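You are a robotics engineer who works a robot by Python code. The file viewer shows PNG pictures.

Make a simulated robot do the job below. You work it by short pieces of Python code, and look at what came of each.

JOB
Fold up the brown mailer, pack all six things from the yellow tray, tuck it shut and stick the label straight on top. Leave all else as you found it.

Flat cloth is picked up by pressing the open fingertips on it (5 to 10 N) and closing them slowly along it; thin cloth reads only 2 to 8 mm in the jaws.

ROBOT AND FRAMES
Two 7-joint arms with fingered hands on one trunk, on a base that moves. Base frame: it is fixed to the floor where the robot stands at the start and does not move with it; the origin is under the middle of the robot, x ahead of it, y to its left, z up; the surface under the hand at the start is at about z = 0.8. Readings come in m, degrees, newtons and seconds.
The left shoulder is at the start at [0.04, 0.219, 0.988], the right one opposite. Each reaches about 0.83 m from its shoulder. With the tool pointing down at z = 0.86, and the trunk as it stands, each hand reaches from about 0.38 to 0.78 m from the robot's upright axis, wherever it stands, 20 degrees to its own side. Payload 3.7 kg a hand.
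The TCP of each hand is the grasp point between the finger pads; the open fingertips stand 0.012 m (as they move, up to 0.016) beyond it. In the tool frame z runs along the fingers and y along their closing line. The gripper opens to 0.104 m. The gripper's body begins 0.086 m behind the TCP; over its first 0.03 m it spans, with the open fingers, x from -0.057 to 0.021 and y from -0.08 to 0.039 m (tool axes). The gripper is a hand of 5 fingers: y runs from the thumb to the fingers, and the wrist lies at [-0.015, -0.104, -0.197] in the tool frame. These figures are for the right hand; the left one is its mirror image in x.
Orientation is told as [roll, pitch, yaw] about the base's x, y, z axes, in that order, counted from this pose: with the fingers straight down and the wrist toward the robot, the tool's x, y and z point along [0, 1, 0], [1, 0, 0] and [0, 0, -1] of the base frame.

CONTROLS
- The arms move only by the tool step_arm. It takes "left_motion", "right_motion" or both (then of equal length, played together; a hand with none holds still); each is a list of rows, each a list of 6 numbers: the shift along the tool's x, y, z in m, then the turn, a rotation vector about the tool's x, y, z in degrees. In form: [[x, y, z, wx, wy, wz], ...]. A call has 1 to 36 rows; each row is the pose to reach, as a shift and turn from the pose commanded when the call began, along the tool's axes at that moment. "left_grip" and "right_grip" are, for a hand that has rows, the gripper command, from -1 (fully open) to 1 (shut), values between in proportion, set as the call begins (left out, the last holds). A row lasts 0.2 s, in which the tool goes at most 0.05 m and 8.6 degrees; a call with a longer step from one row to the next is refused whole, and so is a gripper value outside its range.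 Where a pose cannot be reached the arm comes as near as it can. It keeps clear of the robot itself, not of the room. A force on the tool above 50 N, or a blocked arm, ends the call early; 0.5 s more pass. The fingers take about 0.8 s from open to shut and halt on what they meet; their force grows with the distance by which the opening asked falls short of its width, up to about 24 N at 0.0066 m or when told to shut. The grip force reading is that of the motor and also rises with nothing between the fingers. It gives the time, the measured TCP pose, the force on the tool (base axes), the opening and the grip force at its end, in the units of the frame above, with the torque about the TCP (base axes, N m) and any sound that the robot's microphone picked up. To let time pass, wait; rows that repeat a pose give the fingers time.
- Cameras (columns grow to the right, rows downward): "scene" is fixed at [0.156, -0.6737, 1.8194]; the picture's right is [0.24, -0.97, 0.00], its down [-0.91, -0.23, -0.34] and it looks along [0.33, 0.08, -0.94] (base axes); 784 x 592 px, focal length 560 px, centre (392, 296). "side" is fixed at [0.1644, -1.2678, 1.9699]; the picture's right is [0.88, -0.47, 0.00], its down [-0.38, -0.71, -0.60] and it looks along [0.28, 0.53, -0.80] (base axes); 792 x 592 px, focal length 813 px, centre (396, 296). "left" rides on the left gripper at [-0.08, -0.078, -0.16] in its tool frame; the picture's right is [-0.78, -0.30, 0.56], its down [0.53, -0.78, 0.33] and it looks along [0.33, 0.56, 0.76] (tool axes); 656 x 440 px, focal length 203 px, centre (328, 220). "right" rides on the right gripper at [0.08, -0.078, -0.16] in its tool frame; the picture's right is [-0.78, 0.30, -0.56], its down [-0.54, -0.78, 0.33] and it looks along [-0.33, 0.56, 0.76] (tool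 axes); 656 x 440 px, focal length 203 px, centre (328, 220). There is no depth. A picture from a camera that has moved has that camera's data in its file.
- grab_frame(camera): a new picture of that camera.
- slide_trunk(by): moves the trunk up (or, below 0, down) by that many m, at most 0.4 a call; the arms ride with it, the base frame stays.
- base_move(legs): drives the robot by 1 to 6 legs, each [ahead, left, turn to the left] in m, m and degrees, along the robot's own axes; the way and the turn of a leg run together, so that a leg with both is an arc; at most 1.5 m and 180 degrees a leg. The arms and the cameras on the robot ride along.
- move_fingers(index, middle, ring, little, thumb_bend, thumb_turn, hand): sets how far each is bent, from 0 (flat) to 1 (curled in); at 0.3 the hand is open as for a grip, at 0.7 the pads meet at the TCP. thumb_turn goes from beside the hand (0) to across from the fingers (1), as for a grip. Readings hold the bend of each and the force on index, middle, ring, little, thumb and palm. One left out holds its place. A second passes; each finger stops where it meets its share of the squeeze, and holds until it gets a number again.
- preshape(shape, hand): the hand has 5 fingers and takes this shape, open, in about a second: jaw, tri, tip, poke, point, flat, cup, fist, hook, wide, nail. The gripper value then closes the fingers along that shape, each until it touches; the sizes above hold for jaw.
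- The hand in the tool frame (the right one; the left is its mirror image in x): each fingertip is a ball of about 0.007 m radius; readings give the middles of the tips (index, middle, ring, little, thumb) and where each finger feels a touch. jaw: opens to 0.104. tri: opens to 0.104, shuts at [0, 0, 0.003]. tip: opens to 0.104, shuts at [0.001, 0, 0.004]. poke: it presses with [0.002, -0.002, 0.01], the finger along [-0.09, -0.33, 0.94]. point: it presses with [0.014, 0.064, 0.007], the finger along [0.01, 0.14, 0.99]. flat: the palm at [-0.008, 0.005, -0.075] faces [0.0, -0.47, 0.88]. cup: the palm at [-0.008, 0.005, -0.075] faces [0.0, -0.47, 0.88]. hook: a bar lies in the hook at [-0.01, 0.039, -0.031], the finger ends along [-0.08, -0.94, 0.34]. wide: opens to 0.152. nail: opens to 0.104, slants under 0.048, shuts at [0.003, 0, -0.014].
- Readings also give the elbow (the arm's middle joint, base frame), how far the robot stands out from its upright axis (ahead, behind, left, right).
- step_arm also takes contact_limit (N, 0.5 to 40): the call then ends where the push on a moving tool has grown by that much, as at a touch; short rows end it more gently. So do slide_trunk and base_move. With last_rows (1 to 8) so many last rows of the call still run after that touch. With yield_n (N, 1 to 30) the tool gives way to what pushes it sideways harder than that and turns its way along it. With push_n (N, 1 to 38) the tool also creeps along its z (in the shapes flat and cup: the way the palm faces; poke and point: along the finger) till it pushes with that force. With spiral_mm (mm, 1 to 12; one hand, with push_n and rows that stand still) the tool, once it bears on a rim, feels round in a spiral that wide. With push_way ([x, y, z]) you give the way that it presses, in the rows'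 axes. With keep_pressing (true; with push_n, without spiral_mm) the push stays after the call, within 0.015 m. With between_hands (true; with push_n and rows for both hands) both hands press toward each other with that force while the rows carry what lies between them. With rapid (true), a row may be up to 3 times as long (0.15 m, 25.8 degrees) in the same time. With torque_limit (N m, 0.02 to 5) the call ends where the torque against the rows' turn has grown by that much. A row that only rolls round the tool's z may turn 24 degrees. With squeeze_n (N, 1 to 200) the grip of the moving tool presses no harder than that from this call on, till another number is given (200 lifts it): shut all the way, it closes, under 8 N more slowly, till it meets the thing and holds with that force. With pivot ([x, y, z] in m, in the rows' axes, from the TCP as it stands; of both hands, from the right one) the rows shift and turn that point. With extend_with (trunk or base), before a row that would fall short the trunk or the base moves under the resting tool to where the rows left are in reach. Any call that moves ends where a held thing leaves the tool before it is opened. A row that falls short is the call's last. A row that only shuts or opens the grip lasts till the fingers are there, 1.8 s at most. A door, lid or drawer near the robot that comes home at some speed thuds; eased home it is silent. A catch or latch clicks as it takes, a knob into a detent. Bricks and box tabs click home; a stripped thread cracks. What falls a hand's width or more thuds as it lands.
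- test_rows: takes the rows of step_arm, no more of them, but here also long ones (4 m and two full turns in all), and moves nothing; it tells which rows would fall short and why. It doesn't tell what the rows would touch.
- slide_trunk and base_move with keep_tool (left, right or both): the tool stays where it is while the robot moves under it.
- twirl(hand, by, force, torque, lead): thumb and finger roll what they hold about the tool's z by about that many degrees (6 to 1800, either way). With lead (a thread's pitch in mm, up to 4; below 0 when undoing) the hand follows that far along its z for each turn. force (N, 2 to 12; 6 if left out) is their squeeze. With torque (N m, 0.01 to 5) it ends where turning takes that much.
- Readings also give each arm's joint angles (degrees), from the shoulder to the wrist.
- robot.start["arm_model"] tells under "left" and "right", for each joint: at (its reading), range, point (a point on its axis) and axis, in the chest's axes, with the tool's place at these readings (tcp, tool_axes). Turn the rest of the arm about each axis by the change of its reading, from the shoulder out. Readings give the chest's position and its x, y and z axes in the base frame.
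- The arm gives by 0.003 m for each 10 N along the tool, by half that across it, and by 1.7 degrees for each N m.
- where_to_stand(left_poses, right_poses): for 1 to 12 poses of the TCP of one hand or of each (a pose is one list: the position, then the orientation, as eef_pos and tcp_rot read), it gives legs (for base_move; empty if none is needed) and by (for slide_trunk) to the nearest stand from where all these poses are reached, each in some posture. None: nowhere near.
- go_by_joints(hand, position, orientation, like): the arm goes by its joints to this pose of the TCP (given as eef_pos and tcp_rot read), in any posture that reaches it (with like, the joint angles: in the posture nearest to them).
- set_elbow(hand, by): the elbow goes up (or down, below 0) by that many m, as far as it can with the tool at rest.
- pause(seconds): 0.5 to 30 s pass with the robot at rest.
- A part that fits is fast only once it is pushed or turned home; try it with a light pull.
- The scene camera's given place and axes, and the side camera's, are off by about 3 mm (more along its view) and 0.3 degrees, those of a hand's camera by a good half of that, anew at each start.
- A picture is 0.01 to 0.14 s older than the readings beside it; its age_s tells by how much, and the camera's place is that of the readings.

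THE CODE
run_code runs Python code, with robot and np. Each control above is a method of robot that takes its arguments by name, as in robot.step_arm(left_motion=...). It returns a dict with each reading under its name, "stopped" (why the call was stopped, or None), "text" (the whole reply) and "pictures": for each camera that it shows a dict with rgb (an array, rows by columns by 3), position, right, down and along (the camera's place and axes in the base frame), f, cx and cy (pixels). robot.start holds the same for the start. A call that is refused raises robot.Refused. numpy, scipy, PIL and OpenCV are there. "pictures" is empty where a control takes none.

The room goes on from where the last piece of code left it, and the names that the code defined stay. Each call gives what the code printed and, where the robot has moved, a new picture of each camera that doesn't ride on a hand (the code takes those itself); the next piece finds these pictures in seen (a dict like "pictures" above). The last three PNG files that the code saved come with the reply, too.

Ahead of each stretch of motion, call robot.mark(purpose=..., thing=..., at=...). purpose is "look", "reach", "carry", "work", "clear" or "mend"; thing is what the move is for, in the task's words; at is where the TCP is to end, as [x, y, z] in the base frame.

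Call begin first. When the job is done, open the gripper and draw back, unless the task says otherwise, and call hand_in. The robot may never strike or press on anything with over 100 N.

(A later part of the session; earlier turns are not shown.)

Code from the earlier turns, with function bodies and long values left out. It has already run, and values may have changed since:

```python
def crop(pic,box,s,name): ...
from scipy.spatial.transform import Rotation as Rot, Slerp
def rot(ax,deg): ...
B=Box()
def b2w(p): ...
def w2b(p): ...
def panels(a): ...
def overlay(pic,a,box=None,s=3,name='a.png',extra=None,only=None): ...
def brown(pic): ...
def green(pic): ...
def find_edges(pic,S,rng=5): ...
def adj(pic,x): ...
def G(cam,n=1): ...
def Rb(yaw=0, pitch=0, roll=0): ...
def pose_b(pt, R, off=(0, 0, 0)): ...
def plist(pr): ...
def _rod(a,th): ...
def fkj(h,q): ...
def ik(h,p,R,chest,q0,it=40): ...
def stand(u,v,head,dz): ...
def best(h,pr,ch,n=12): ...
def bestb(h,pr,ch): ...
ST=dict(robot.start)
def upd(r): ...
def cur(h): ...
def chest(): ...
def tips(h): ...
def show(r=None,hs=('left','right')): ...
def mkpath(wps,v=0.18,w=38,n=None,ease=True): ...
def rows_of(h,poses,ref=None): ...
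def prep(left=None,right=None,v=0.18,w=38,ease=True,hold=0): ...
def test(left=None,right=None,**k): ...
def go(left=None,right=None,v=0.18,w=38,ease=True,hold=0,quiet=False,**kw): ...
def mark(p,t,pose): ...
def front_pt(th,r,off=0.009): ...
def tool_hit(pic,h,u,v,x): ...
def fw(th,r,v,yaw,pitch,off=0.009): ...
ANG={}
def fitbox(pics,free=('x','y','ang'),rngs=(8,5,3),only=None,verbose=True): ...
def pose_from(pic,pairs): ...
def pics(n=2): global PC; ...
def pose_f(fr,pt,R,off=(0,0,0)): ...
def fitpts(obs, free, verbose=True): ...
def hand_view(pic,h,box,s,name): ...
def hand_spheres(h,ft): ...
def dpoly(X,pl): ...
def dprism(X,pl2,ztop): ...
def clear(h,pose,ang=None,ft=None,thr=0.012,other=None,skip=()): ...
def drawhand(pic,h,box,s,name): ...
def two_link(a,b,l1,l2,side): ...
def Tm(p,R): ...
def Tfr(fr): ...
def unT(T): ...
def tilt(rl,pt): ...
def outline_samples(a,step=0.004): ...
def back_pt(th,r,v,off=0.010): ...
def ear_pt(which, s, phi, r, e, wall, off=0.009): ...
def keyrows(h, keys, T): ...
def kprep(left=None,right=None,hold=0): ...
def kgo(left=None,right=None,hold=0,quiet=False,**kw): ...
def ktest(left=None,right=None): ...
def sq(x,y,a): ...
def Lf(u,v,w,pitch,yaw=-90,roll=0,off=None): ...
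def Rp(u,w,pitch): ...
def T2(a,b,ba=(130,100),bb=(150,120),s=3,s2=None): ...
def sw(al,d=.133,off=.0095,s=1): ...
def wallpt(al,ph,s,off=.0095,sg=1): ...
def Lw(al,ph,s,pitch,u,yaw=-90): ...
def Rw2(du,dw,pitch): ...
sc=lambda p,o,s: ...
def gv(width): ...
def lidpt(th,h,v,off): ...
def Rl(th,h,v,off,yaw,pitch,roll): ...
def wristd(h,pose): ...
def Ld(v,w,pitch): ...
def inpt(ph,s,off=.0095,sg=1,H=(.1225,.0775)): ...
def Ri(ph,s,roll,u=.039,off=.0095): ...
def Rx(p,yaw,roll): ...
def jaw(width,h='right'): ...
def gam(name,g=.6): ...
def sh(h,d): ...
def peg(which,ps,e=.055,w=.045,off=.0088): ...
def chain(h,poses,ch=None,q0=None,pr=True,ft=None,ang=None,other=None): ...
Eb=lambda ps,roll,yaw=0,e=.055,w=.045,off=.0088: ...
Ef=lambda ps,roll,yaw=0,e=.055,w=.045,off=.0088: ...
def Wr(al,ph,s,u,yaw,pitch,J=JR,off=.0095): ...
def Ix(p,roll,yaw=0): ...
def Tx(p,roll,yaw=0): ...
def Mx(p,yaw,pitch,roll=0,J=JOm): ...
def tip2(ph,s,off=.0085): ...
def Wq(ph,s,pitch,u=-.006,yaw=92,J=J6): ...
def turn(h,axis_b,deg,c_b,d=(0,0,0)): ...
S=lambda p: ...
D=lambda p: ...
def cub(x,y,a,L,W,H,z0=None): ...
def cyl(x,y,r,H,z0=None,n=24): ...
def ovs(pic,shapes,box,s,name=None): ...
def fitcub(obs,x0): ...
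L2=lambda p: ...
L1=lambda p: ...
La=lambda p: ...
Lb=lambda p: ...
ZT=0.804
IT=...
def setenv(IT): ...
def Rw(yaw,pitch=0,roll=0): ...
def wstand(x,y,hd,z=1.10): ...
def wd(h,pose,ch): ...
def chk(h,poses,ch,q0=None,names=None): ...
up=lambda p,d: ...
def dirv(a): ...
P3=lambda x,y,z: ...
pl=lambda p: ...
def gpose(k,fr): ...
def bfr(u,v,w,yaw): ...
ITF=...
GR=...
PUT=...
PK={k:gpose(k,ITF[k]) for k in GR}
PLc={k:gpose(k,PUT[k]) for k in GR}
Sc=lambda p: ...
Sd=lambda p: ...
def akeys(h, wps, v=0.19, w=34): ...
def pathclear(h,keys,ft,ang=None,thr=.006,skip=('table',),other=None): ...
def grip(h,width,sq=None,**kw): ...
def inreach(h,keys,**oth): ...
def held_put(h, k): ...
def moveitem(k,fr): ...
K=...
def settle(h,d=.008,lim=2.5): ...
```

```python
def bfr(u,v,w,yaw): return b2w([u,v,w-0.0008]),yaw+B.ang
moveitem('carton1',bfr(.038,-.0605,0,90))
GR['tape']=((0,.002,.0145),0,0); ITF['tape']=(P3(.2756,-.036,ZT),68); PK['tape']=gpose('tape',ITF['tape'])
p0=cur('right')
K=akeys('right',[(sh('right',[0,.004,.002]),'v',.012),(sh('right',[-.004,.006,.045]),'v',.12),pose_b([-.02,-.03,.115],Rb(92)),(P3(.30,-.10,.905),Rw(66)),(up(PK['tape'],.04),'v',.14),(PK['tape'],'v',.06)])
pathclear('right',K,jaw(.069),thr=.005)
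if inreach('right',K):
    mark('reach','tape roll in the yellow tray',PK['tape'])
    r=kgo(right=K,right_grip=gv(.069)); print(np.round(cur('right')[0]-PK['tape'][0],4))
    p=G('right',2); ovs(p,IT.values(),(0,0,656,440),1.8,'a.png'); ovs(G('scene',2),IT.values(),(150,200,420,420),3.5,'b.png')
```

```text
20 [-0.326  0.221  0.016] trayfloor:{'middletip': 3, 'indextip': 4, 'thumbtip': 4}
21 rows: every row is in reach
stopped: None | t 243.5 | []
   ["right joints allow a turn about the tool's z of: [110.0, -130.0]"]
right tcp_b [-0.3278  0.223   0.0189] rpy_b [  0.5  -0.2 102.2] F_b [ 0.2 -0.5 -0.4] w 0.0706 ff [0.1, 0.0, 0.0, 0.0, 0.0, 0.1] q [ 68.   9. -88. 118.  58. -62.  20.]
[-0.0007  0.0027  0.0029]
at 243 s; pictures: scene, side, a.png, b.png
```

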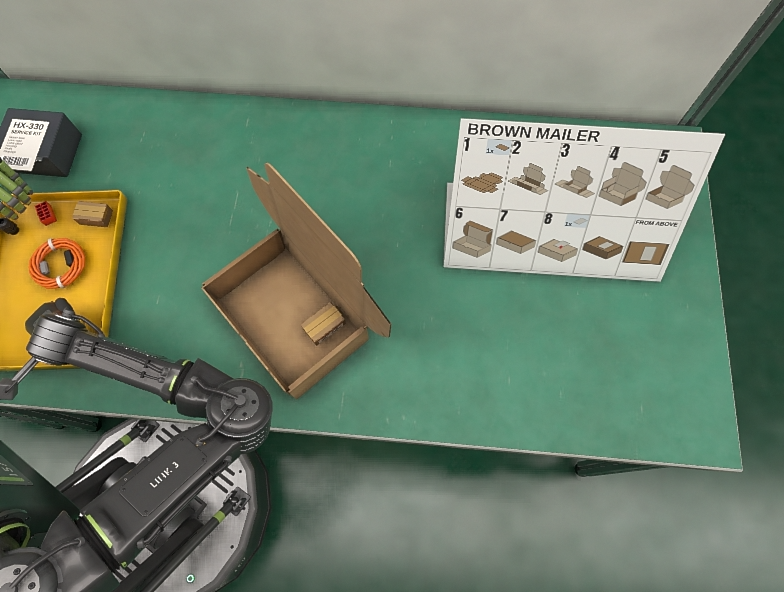

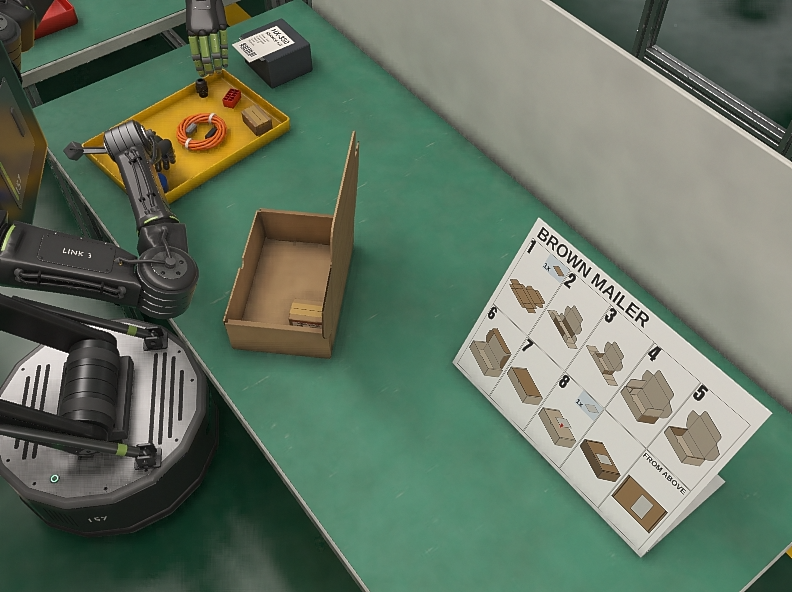

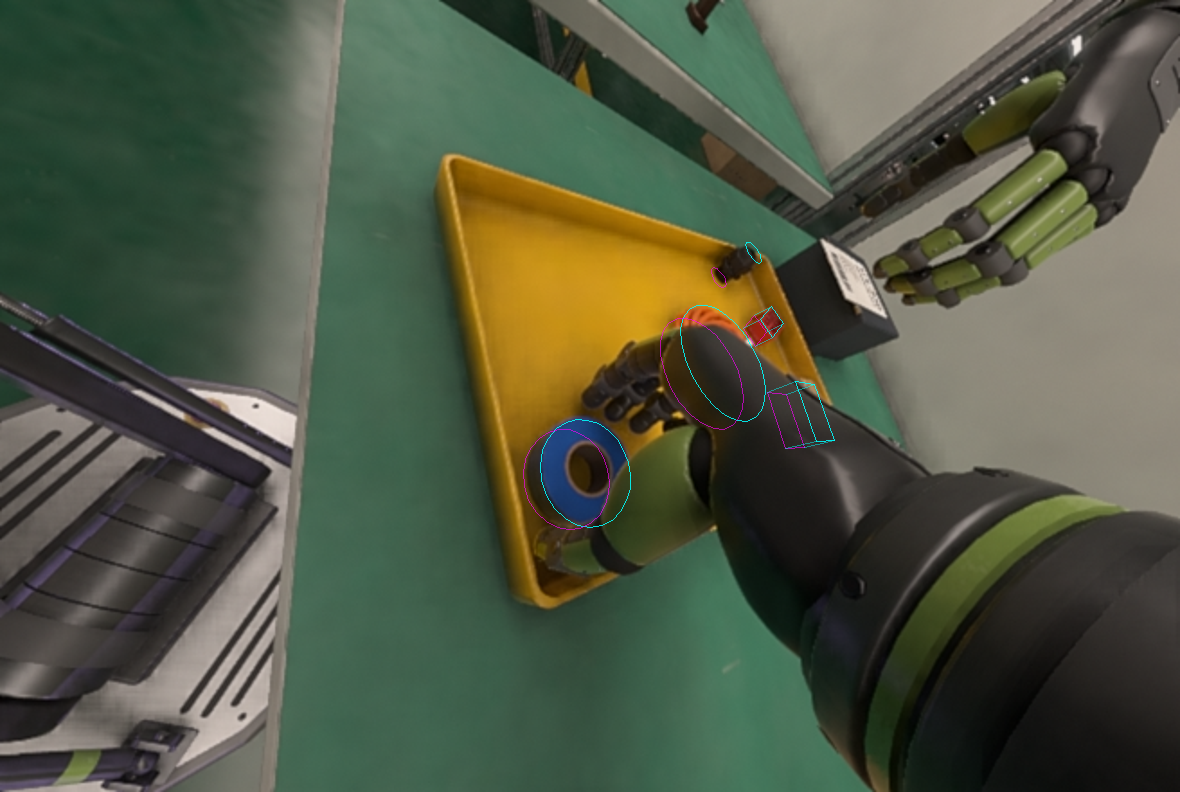

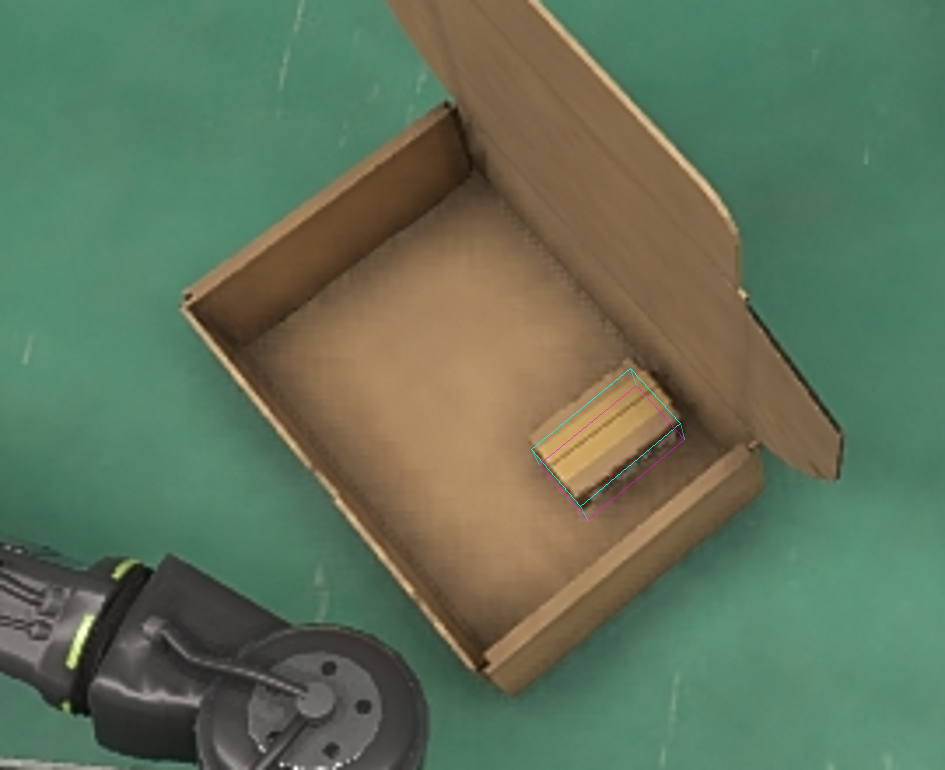

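```python
moveitem('carton1',bfr(.040,-.0565,0,90))
mark('reach','tape roll in the yellow tray',up(cur('right'),-.002))
r=upd(robot.step_arm(right_motion=rows_of('right',[up(cur('right'),-.0025)]*4),right_grip=gv(.045),squeeze_n=12)); show(r,('right',))
if 0.048<ST['right_width']<0.062:
    PUT['tape']=bfr(-.029,-.058,0,102)
    T=held_put('right','tape'); T=(T[0]+[0,.002,.001],T[1]); p0=cur('right')
    print(clear('right',T,ANG,None,thr=.008,skip=('table',)))
    K=akeys('right',[(up(p0,.05),'v',.12),(P3(.31,-.15,.92),Rw(68)),(T[0]+rot('z',B.ang)@np.array([-.008,.012,.098]),T[1]),(up(T,.03),'v',.14),(T,'v',.06)])
    pathclear('right',K,None,skip=('table','tape'))
    if inreach('right',K):
        mark('carry','tape roll from the yellow tray',T)
        r=kgo(right=K,hold=2); print(np.round(cur('right')[0]-T[0],4))
        crop(G('right',2),(0,0,656,440),1.8,'a.png')
```

```text
stopped: None | t 244.7 | [('left_mean force', [-0.14, 0.32, 0.16]), ('right_mean force', [-0.08, -0.21, -0.23])]
   ["right joints allow a turn about the tool's z of: [110.0, -130.0]"]
right tcp_b [-0.3272  0.2232  0.0176] rpy_b [  0.5  -0.2 102.2] F_b [-0.7  0.1 -0.6] w 0.0461 ff [5.1, 4.2, 0.3, 0.0, 9.5, 0.1] q [ 68.   9. -89. 118.  58. -62.  20.]
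at 245 s; pictures: scene, side
```

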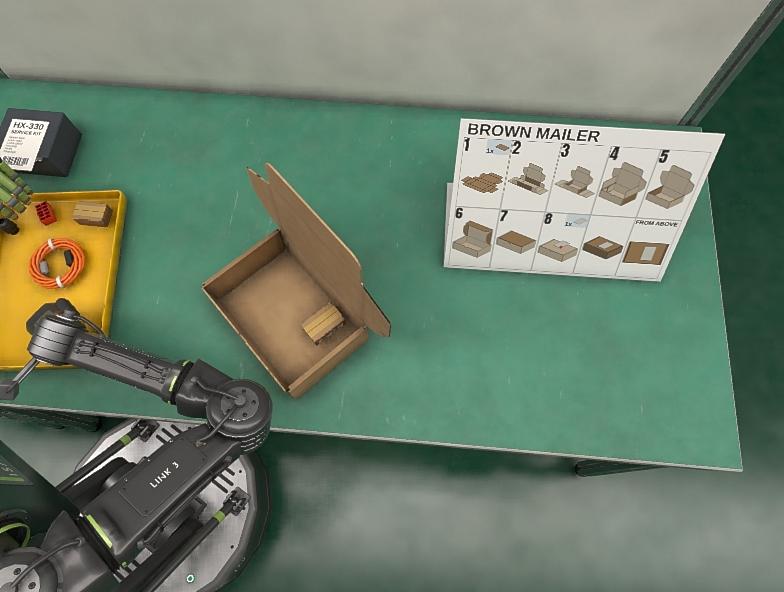

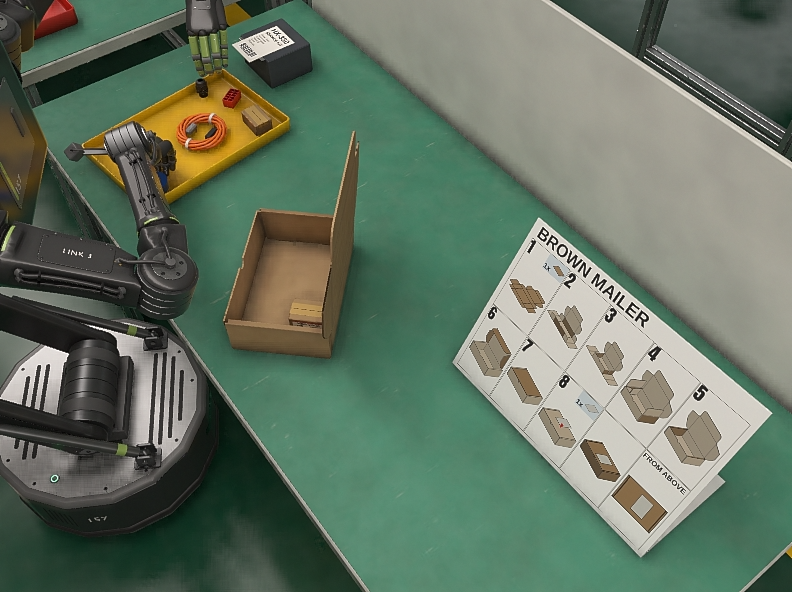

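```python
print(ST['right_fingertips']); print([(k,ST[k]) for k in ST if k.startswith('right') and 'touch' in k])
p=G('right',3); ovs(p,[IT['tape']],(260,190,400,350),6,'a.png')
```

```text
[[0.0061, 0.0298, 0.0039], [-0.0115, 0.0311, 0.0038], [-0.0284, 0.0267, -0.0003], [-0.0422, 0.0267, -0.0121], [0.0011, -0.029, 0.0033]]
[('right_touch', [[0.0027, 0.0258, 0.004], [-0.0102, 0.0252, 0.0041], [-0.0221, 0.0217, -0.0005], None, [-0.0013, -0.0248, 0.0033]])]
at 245 s; pictures: a.png
```

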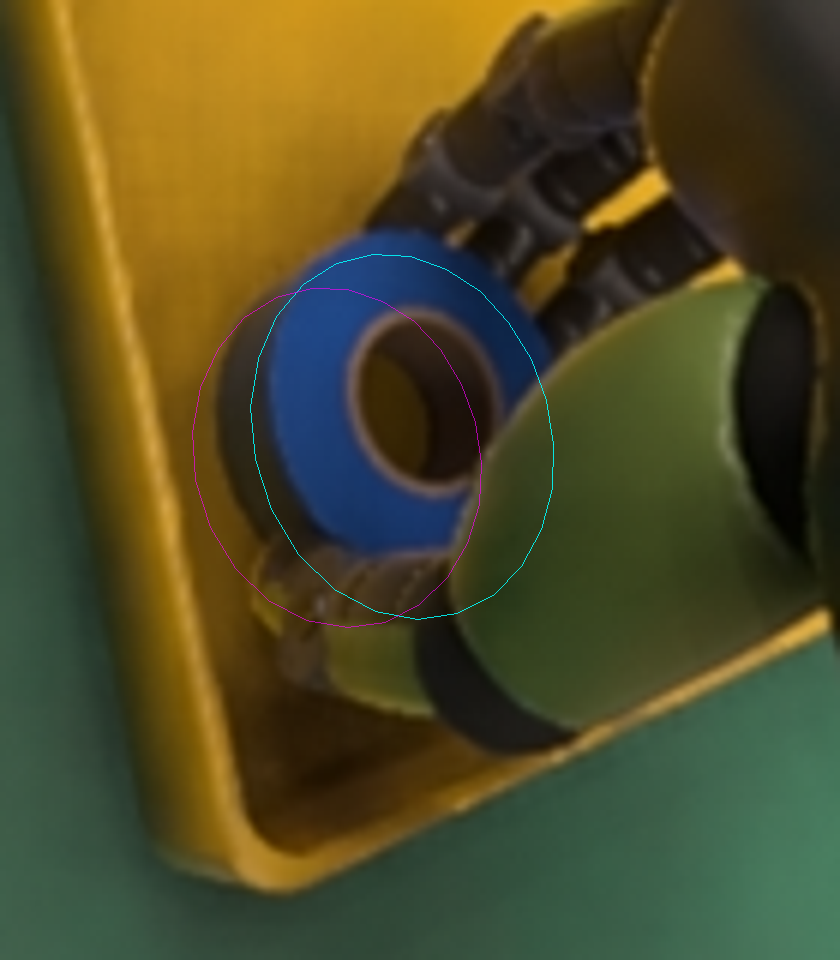

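```python
p,R=cur('right'); c=p+R@np.array([-.004,.0005,0]); moveitem('tape',(P3(c[0],c[1],ZT),68)); IT['tape']=cyl(c[0],c[1],.0265,.02)
PUT['tape']=bfr(-.027,-.060,0,102)
T=held_put('right','tape'); T=(T[0]+[0,.002,.001],T[1]); p0=cur('right')
print(clear('right',T,ANG,None,thr=.008,skip=('table',)))
K=akeys('right',[(up(p0,.05),'v',.12),(P3(.31,-.15,.92),Rw(68)),(T[0]+rot('z',B.ang)@np.array([-.008,.012,.098]),T[1]),(up(T,.03),'v',.14),(T,'v',.06)])
pathclear('right',K,None,skip=('table','tape'))
if inreach('right',K):
    mark('carry','tape roll from the yellow tray',T)
    r=kgo(right=K); print(np.round(cur('right')[0]-T[0],4))
    crop(G('right',2),(0,0,656,440),1.8,'a.png')
```

```text
carton1:{'littletip': 4} base:{'thumbtip': 4, 'middletip': 4, 'indextip': 4}
17 [-0.032 -0.06   0.022] carton1:{'littletip': 5}
18 [-0.032 -0.06   0.016] carton1:{'littletip': 4} base:{'thumbtip': 4, 'middletip': 4, 'indextip': 4}
19 rows: every row is in reach
stopped: None | t 249.0 | []
   ["right joints allow a turn about the tool's z of: [200.0, -130.0]"]
right tcp_b [-0.0325 -0.0619  0.0154] rpy_b [5.000e-01 1.000e-01 1.021e+02] F_b [-0.1  0.4 -0.4] w 0.0462 ff [0.7, 1.2, 0.3, 0.1, 1.4, 0.1] q [ 64.  51. -67.  89. 105. -72. -60.]
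[-0.0017 -0.0015 -0.0009]
at 249 s; pictures: scene, side, a.png
```

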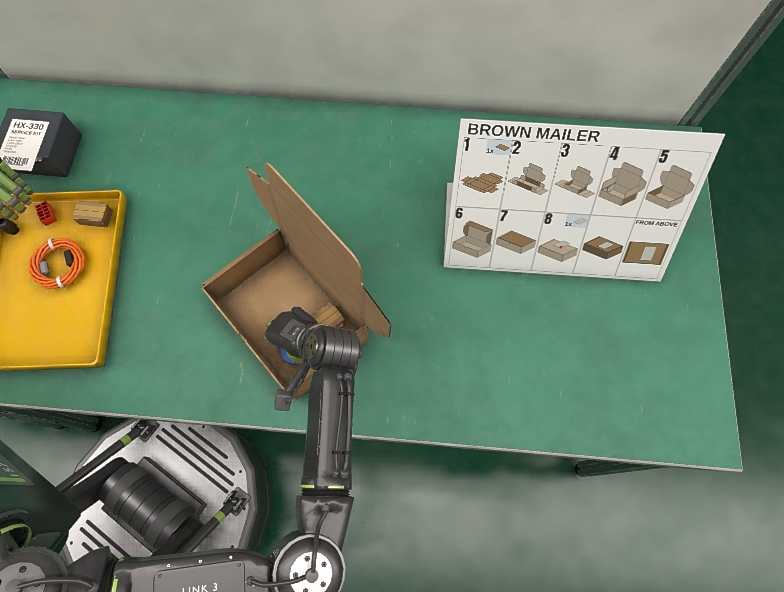

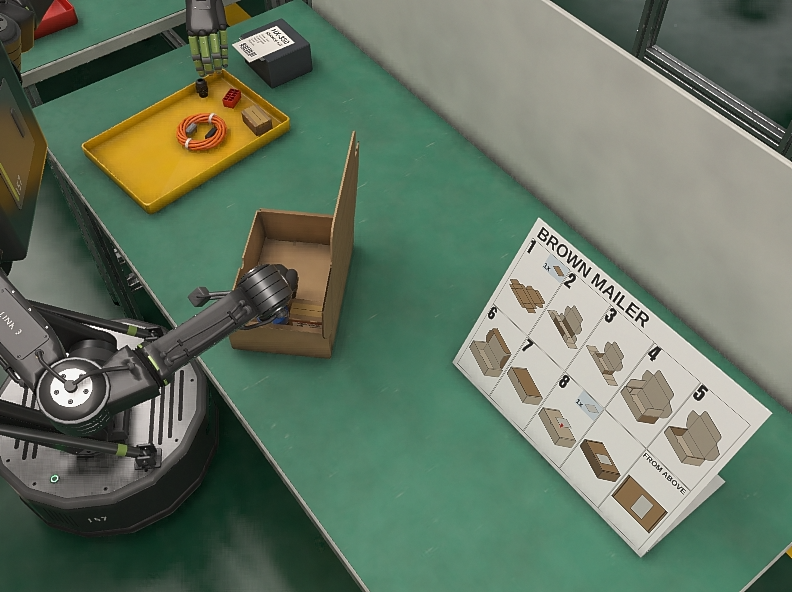

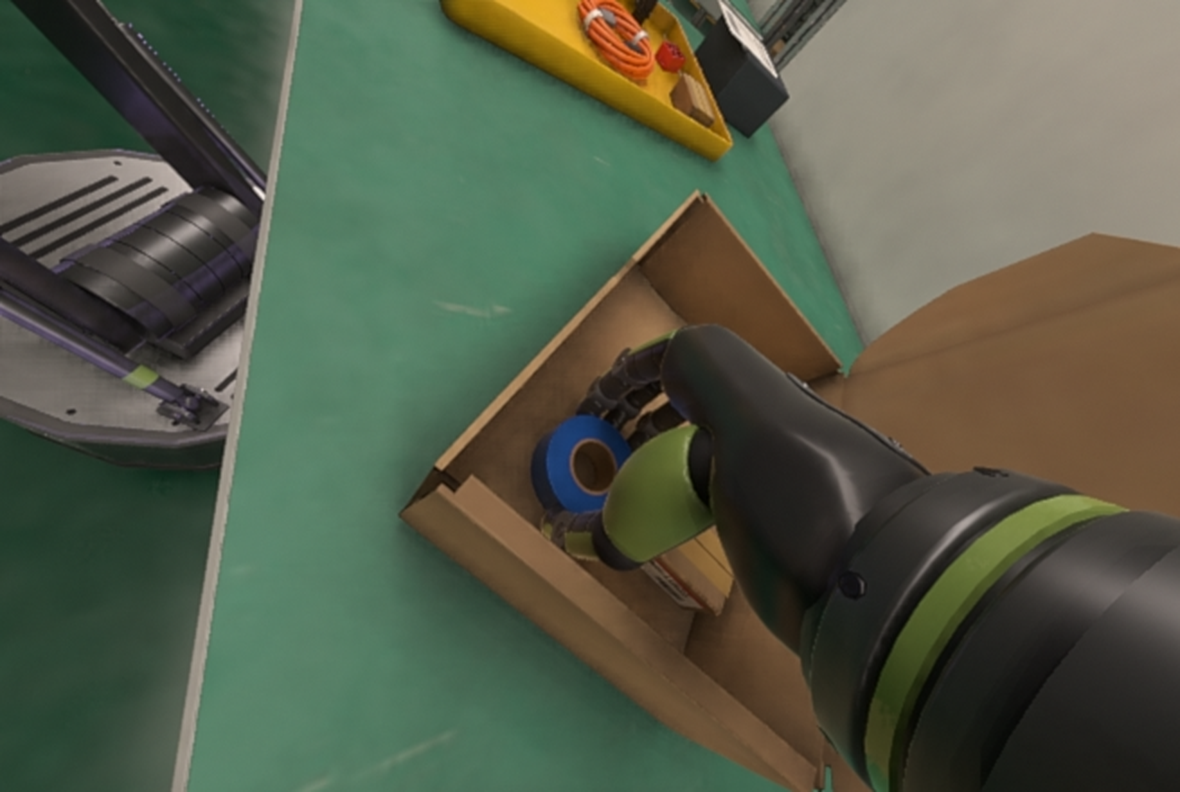

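```python
p,R=cur('right'); c=w2b(p+R@np.array([-.004,.0005,0])); moveitem('tape',bfr(c[0],c[1],0,102))
ITF['coil']=(P3(.4115,.067,ZT),-136); GR['coil']=((.041,0,.0135),0,6); PK['coil']=gpose('coil',ITF['coil'])
RP=pose_b([.0,-.28,.135],Rb(-5,0,45))
KR=akeys('right',[(sh('right',[0,.003,.002]),'v',.012),(sh('right',[0,.004,.045]),'v',.12),pose_b([-.04,-.075,.12],Rb(88,0,4)),pose_b([-.04,-.2,.14],Rb(45,0,25)),RP],w=40)
KL=akeys('left',[(up(PK['coil'],.06)),(up(PK['coil'],.022),'v',.08)])
dt=KR[-1][0]-KL[-1][0]; print(KR[-1][0],KL[-1][0])
KL=[(t*KR[-1][0]/KL[-1][0],p) for t,p in KL]
pathclear('right',KR,jaw(.064),thr=.005); pathclear('left',KL,jaw(.042,'left'),thr=.005)
if inreach('right',KR,left=KL):
    mark('reach','cable coil in the yellow tray',PK['coil'])
    r=kgo(right=KR,left=KL,right_grip=gv(.062),left_grip=gv(.042)); print(np.round(cur('left')[0]-KL[-1][1][0],4))
    p=G('left',2); ovs(p,IT.values(),(200,140,500,400),3.5,'a.png'); ovs(G('scene',2),IT.values(),(150,200,420,420),3.5,'b.png')
```

```text
4.199999999999999 1.4000000000000001
0 [-0.033 -0.061  0.016] base:{'middletip': 3, 'indextip': 4, 'thumbtip': 4}
1 [-0.033 -0.059  0.017] tape:{'thumbtip': 3} base:{'middletip': 4}
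19 [-0.277  0.343  0.038] coil:{'thumbtip': 4}
20 [-0.277  0.343  0.037] coil:{'thumbtip': 3}
21 rows: every row is in reach
stopped: None | t 254.2 | []
   ["left joints allow a turn about the tool's z of: [140.0, -80.0]", "right joints allow a turn about the tool's z of: [160.0, 0.0]"]
left tcp_b [-0.2769  0.3435  0.0375] rpy_b [ 5.90e+00  1.00e-01 -1.02e+02] F_b [-0.1  0.7  0.3] w 0.0415 ff [0.1, 0.0, 0.1, 0.1, 0.0, 0.0] q [ 59.  74. -67. 116. 115. -74. -83.]
right tcp_b [ 0.0005 -0.281   0.1336] rpy_b [45.3  0.  -5.3] F_b [0.  0.  0.8] w 0.0622 ff [0.1, 0.0, 0.0, 0.0, 0.0, 0.0] q [ 58.  98. -69. 102. 128. -29.  16.]
[0.0007 0.0002 0.0005]
at 254 s; pictures: scene, side, a.png, b.png
```

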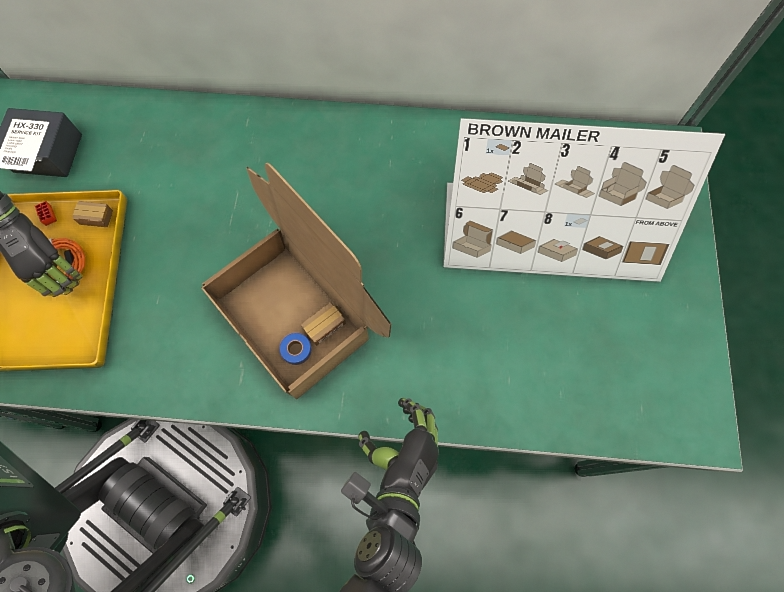

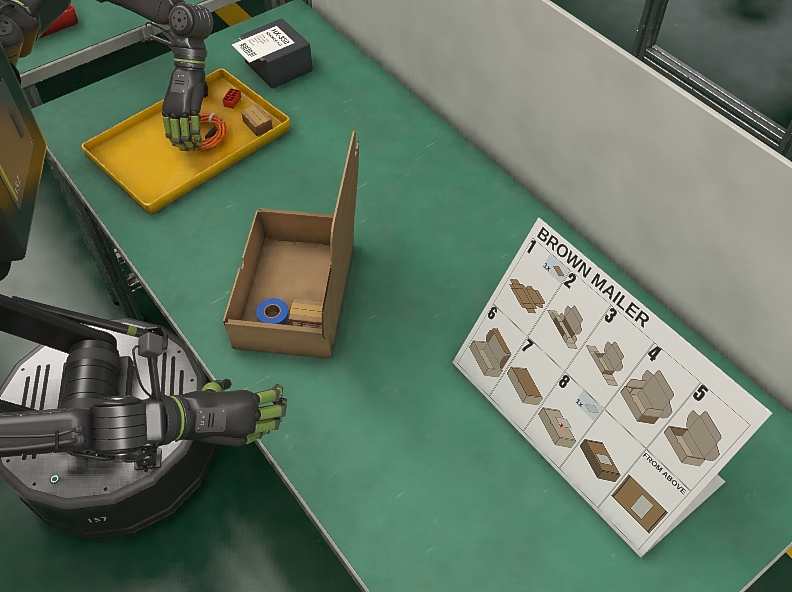

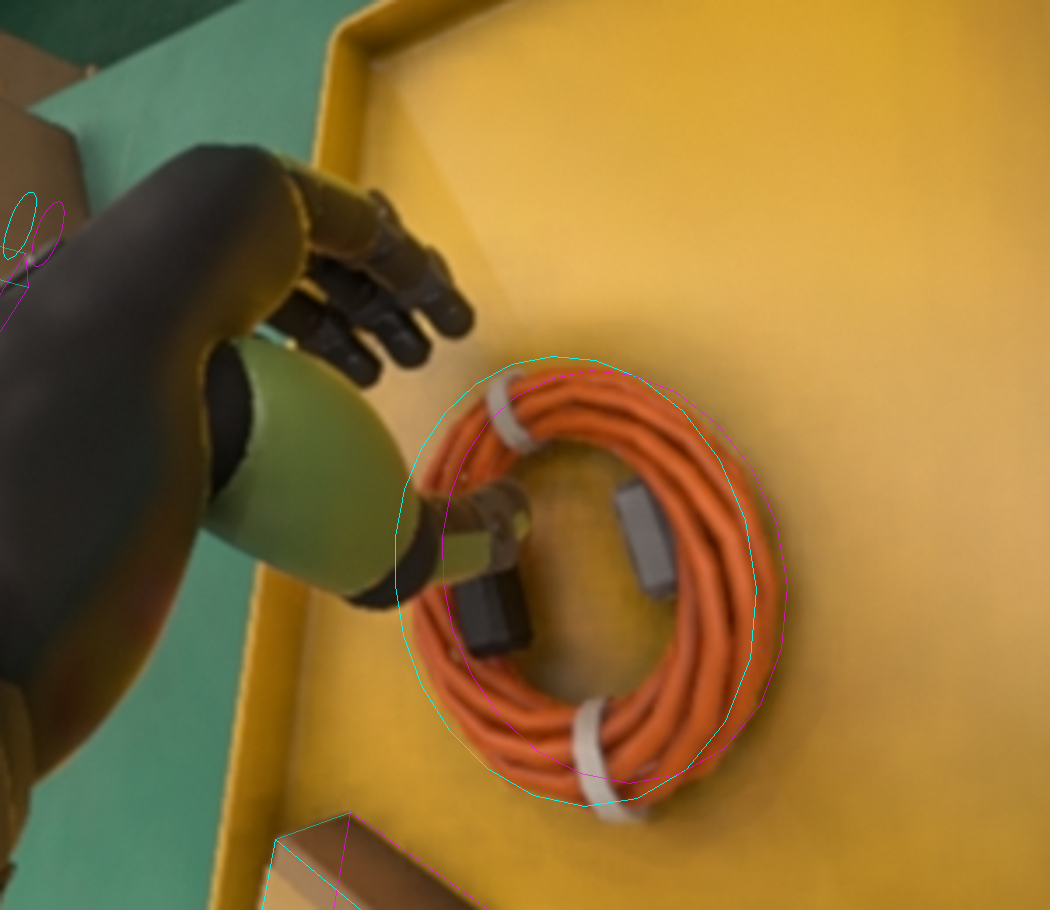

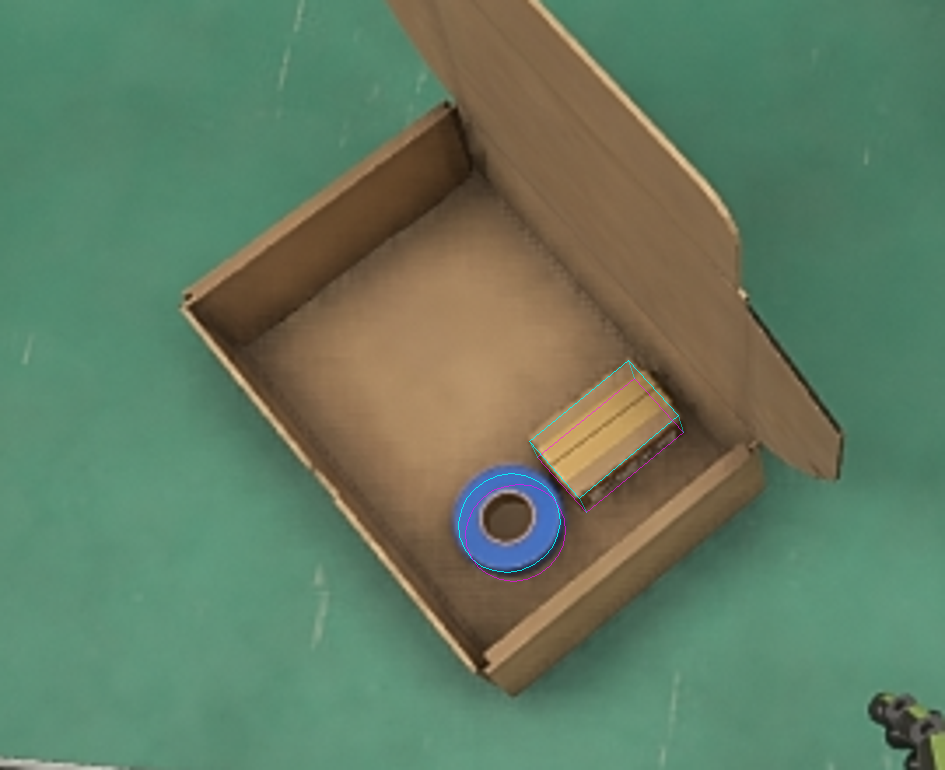

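```python
moveitem('tape',bfr(-.0275,-.058,0,102))
mark('reach','cable coil in the yellow tray',PK['coil'])
p0=cur('left'); T=up(PK['coil'],.0005)
r=upd(robot.step_arm(left_motion=rows_of('left',[(p0[0]+(T[0]-p0[0])*f,T[1]) for f in(.25,.5,.75,1)]),contact_limit=4)); show(r,('left',))
if not r['stopped']:
    r=grip('left',.006,14); print(ST['left_fingertips'],ST['left_touch'])
p=G('left',2); ovs(p,IT.values(),(200,140,500,400),3.5,'a.png')
```

```text
stopped: None | t 255.4 | []
   ["left joints allow a turn about the tool's z of: [140.0, -60.0]"]
left tcp_b [-0.277   0.3426  0.0165] rpy_b [ 5.800e+00  1.000e-01 -1.021e+02] F_b [-0.4 -0.1 -0.5] w 0.0415 ff [0.1, 0.0, 0.0, 0.1, 0.0, 0.0] q [ 56.  73. -68. 115. 113. -72. -85.]
stopped: None | t 256.5 | [('left_mean force', [0.0, -0.06, 0.12]), ('right_mean force', [0.13, 0.09, 0.11])]
   ["left joints allow a turn about the tool's z of: [140.0, -60.0]"]
left tcp_b [-0.2781  0.3432  0.0157] rpy_b [ 5.80e+00  1.00e-01 -1.02e+02] F_b [-0.4 -0.1  0.2] w 0.0179 ff [5.6, 4.5, 0.4, 0.0, 10.3, 0.0] q [ 56.  73. -68. 115. 113. -72. -85.]
[[-0.0066, 0.0137, 0.0036], [0.0121, 0.0154, 0.0045], [0.0287, 0.0092, 0.0005], [0.0434, 0.0108, -0.0126], [-0.0009, -0.0181, 0.0023]] [[-0.0053, 0.01, 0.004], [0.012, 0.0106, 0.0052], [0.0231, 0.0053, -0.0002], None, [-0.0002, -0.0122, 0.0034]]
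at 256 s; pictures: scene, side, a.png
```

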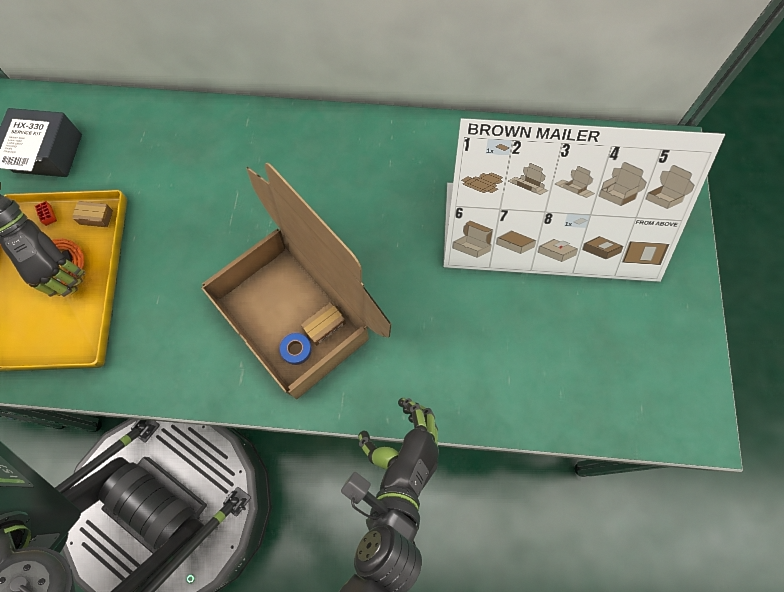

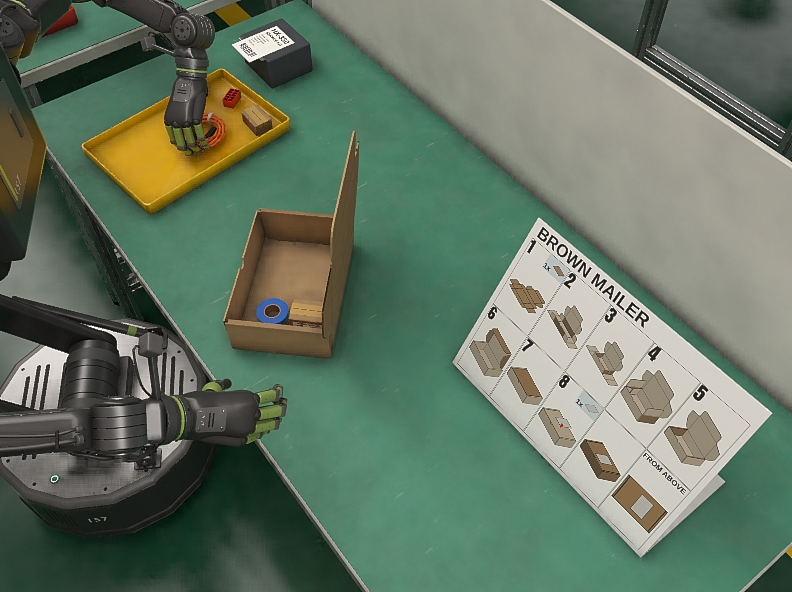

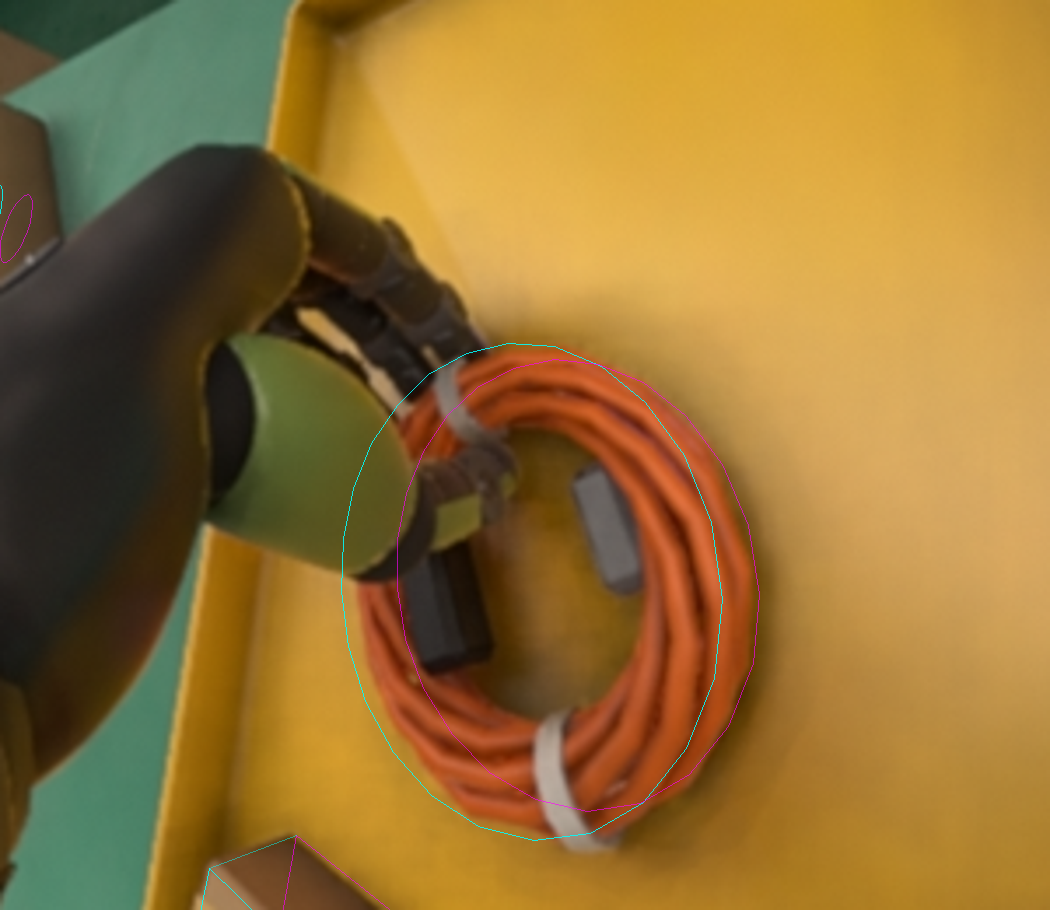

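```python
PUT['coil']=bfr(.024,.048,0,-86)
T=held_put('left','coil'); T=up(T,.003); p0=cur('left')
print(np.round(w2b(T[0]),4),clear('left',T,ANG,None,thr=.009,skip=('table',)))
Rz=rot('z',B.ang)
K=akeys('left',[(up(p0,.055),'v',.11),(b2w([-.13,.18,.14]),Rot.from_rotvec([0,0,np.radians(8)]).as_matrix()@p0[1]),(T[0]+Rz@np.array([-.018,0,.112]),T[1]),(T[0]+Rz@np.array([-.004,0,.04]),T[1]),(T,'v',.06)],v=.17)
pathclear('left',K,None,skip=('table','coil'))
if inreach('left',K):
    mark('carry','cable coil from the yellow tray',T)
    r=kgo(left=K); print(np.round(cur('left')[0]-T[0],4))
    crop(G('left',2),(0,0,656,440),1.8,'a.png')
```

```text
[0.026  0.0071 0.0164] carton1:{'middle': -1, 'index': 3} base:{'indextip': 3, 'middletip': 4, 'thumbtip': 5}
20 [0.026 0.007 0.021] carton1:{'middle': 2, 'index': 6}
21 [0.026 0.007 0.016] carton1:{'middle': -1, 'index': 3} base:{'indextip': 3, 'middletip': 4, 'thumbtip': 5}
22 rows: every row is in reach
stopped: None | t 261.9 | []
   ["left joints allow a turn about the tool's z of: [10.0, -130.0]"]
left tcp_b [0.0257 0.0083 0.0205] rpy_b [  6.   -0.3 -86.1] F_b [-0.2 -0.4 -1.1] w 0.0154 ff [6.5, 5.1, 1.1, 0.0, 12.2, 0.1] q [ 78.  -7. -82.  41. 104. -61. -62.]
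[0.0003 0.0012 0.0041]
at 262 s; pictures: scene, side, a.png
```

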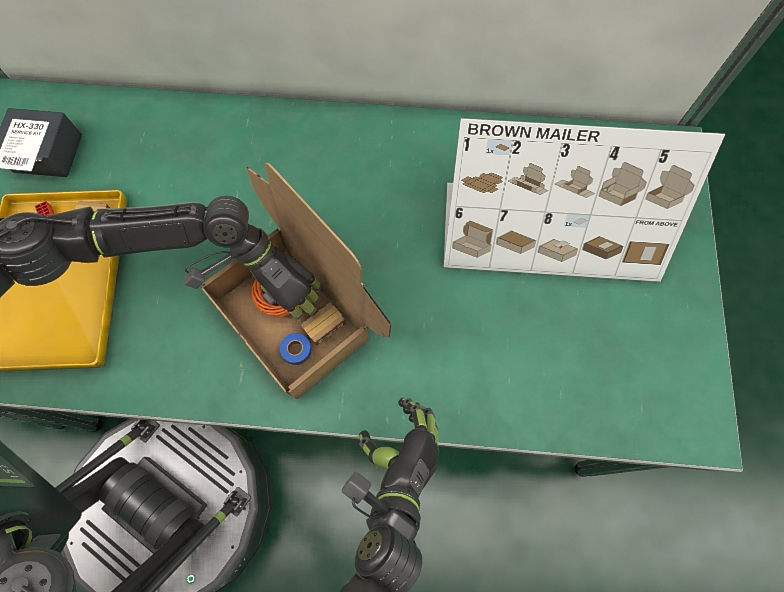

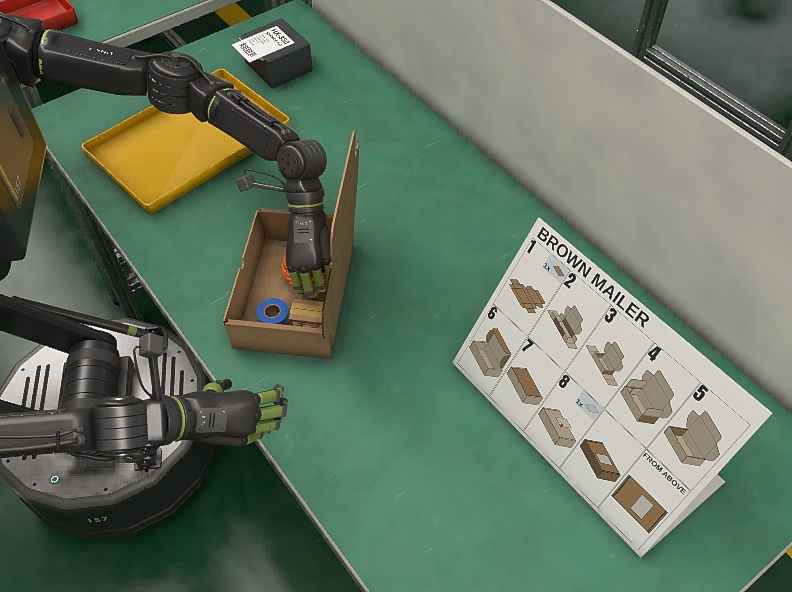

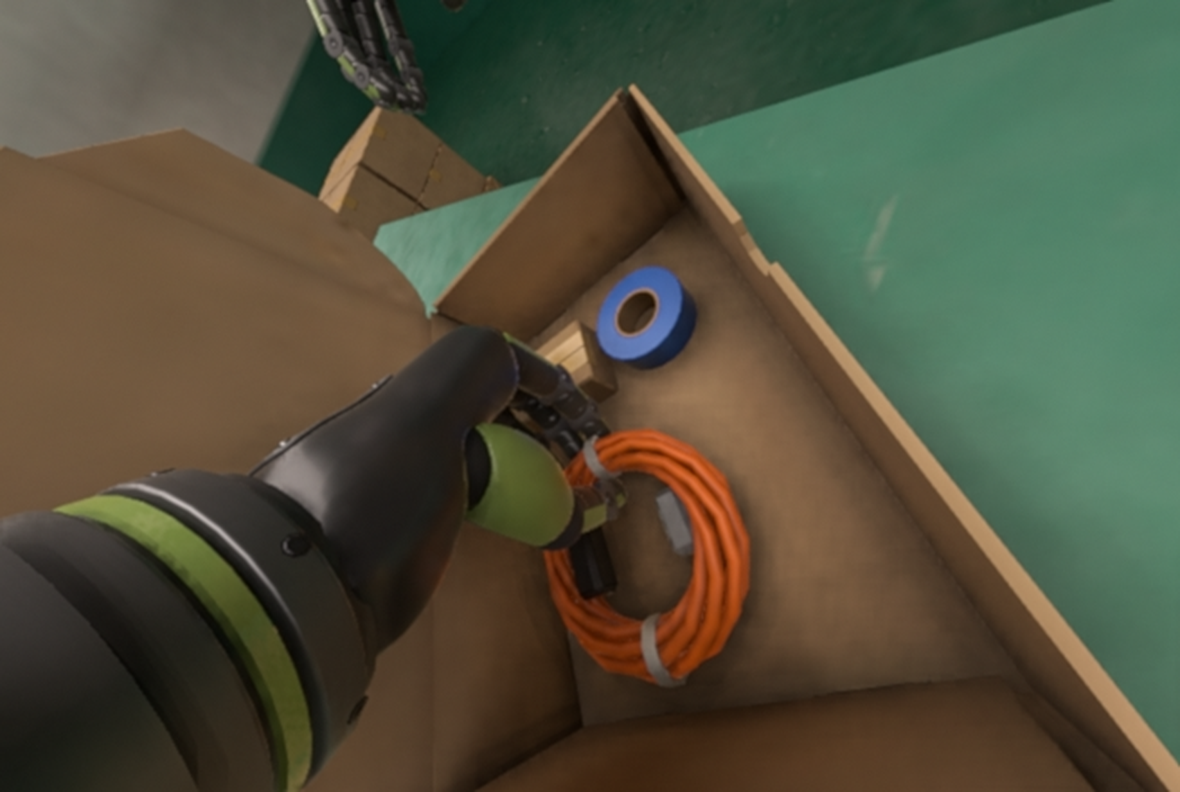

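```python
mark('carry','cable coil from the yellow tray',sh('left',[0,.002,-.007]))
r=upd(robot.step_arm(left_motion=rows_of('left',[sh('left',[0,.001*i,-.003*i]) for i in(1,2,3)]),contact_limit=3)); show(r,('left',))
p=G('left',2); crop(p,(200,140,500,400),3.5,'a.png')
```

```text
stopped: stopped in row 3 (left hand): the force on the tool changed by as much as was asked; the commanded pose now lies on the row's line, as far along as the tool got | t 263.2 | []
   ["left joints allow a turn about the tool's z of: [10.0, -130.0]", "stopped in row 3 (left hand): the force on the tool changed by as much as was asked; the commanded pose now lies on the row's line, as far along as the tool got"]
left tcp_b [0.0268 0.0107 0.0137] rpy_b [  6.   -0.2 -86. ] F_b [-0.2  0.5 -0.1] w 0.0154 ff [6.6, 5.1, 1.4, 0.0, 12.7, 0.1] q [ 77.  -7. -81.  40. 103. -61. -63.]
at 263 s; pictures: scene, side, a.png
```

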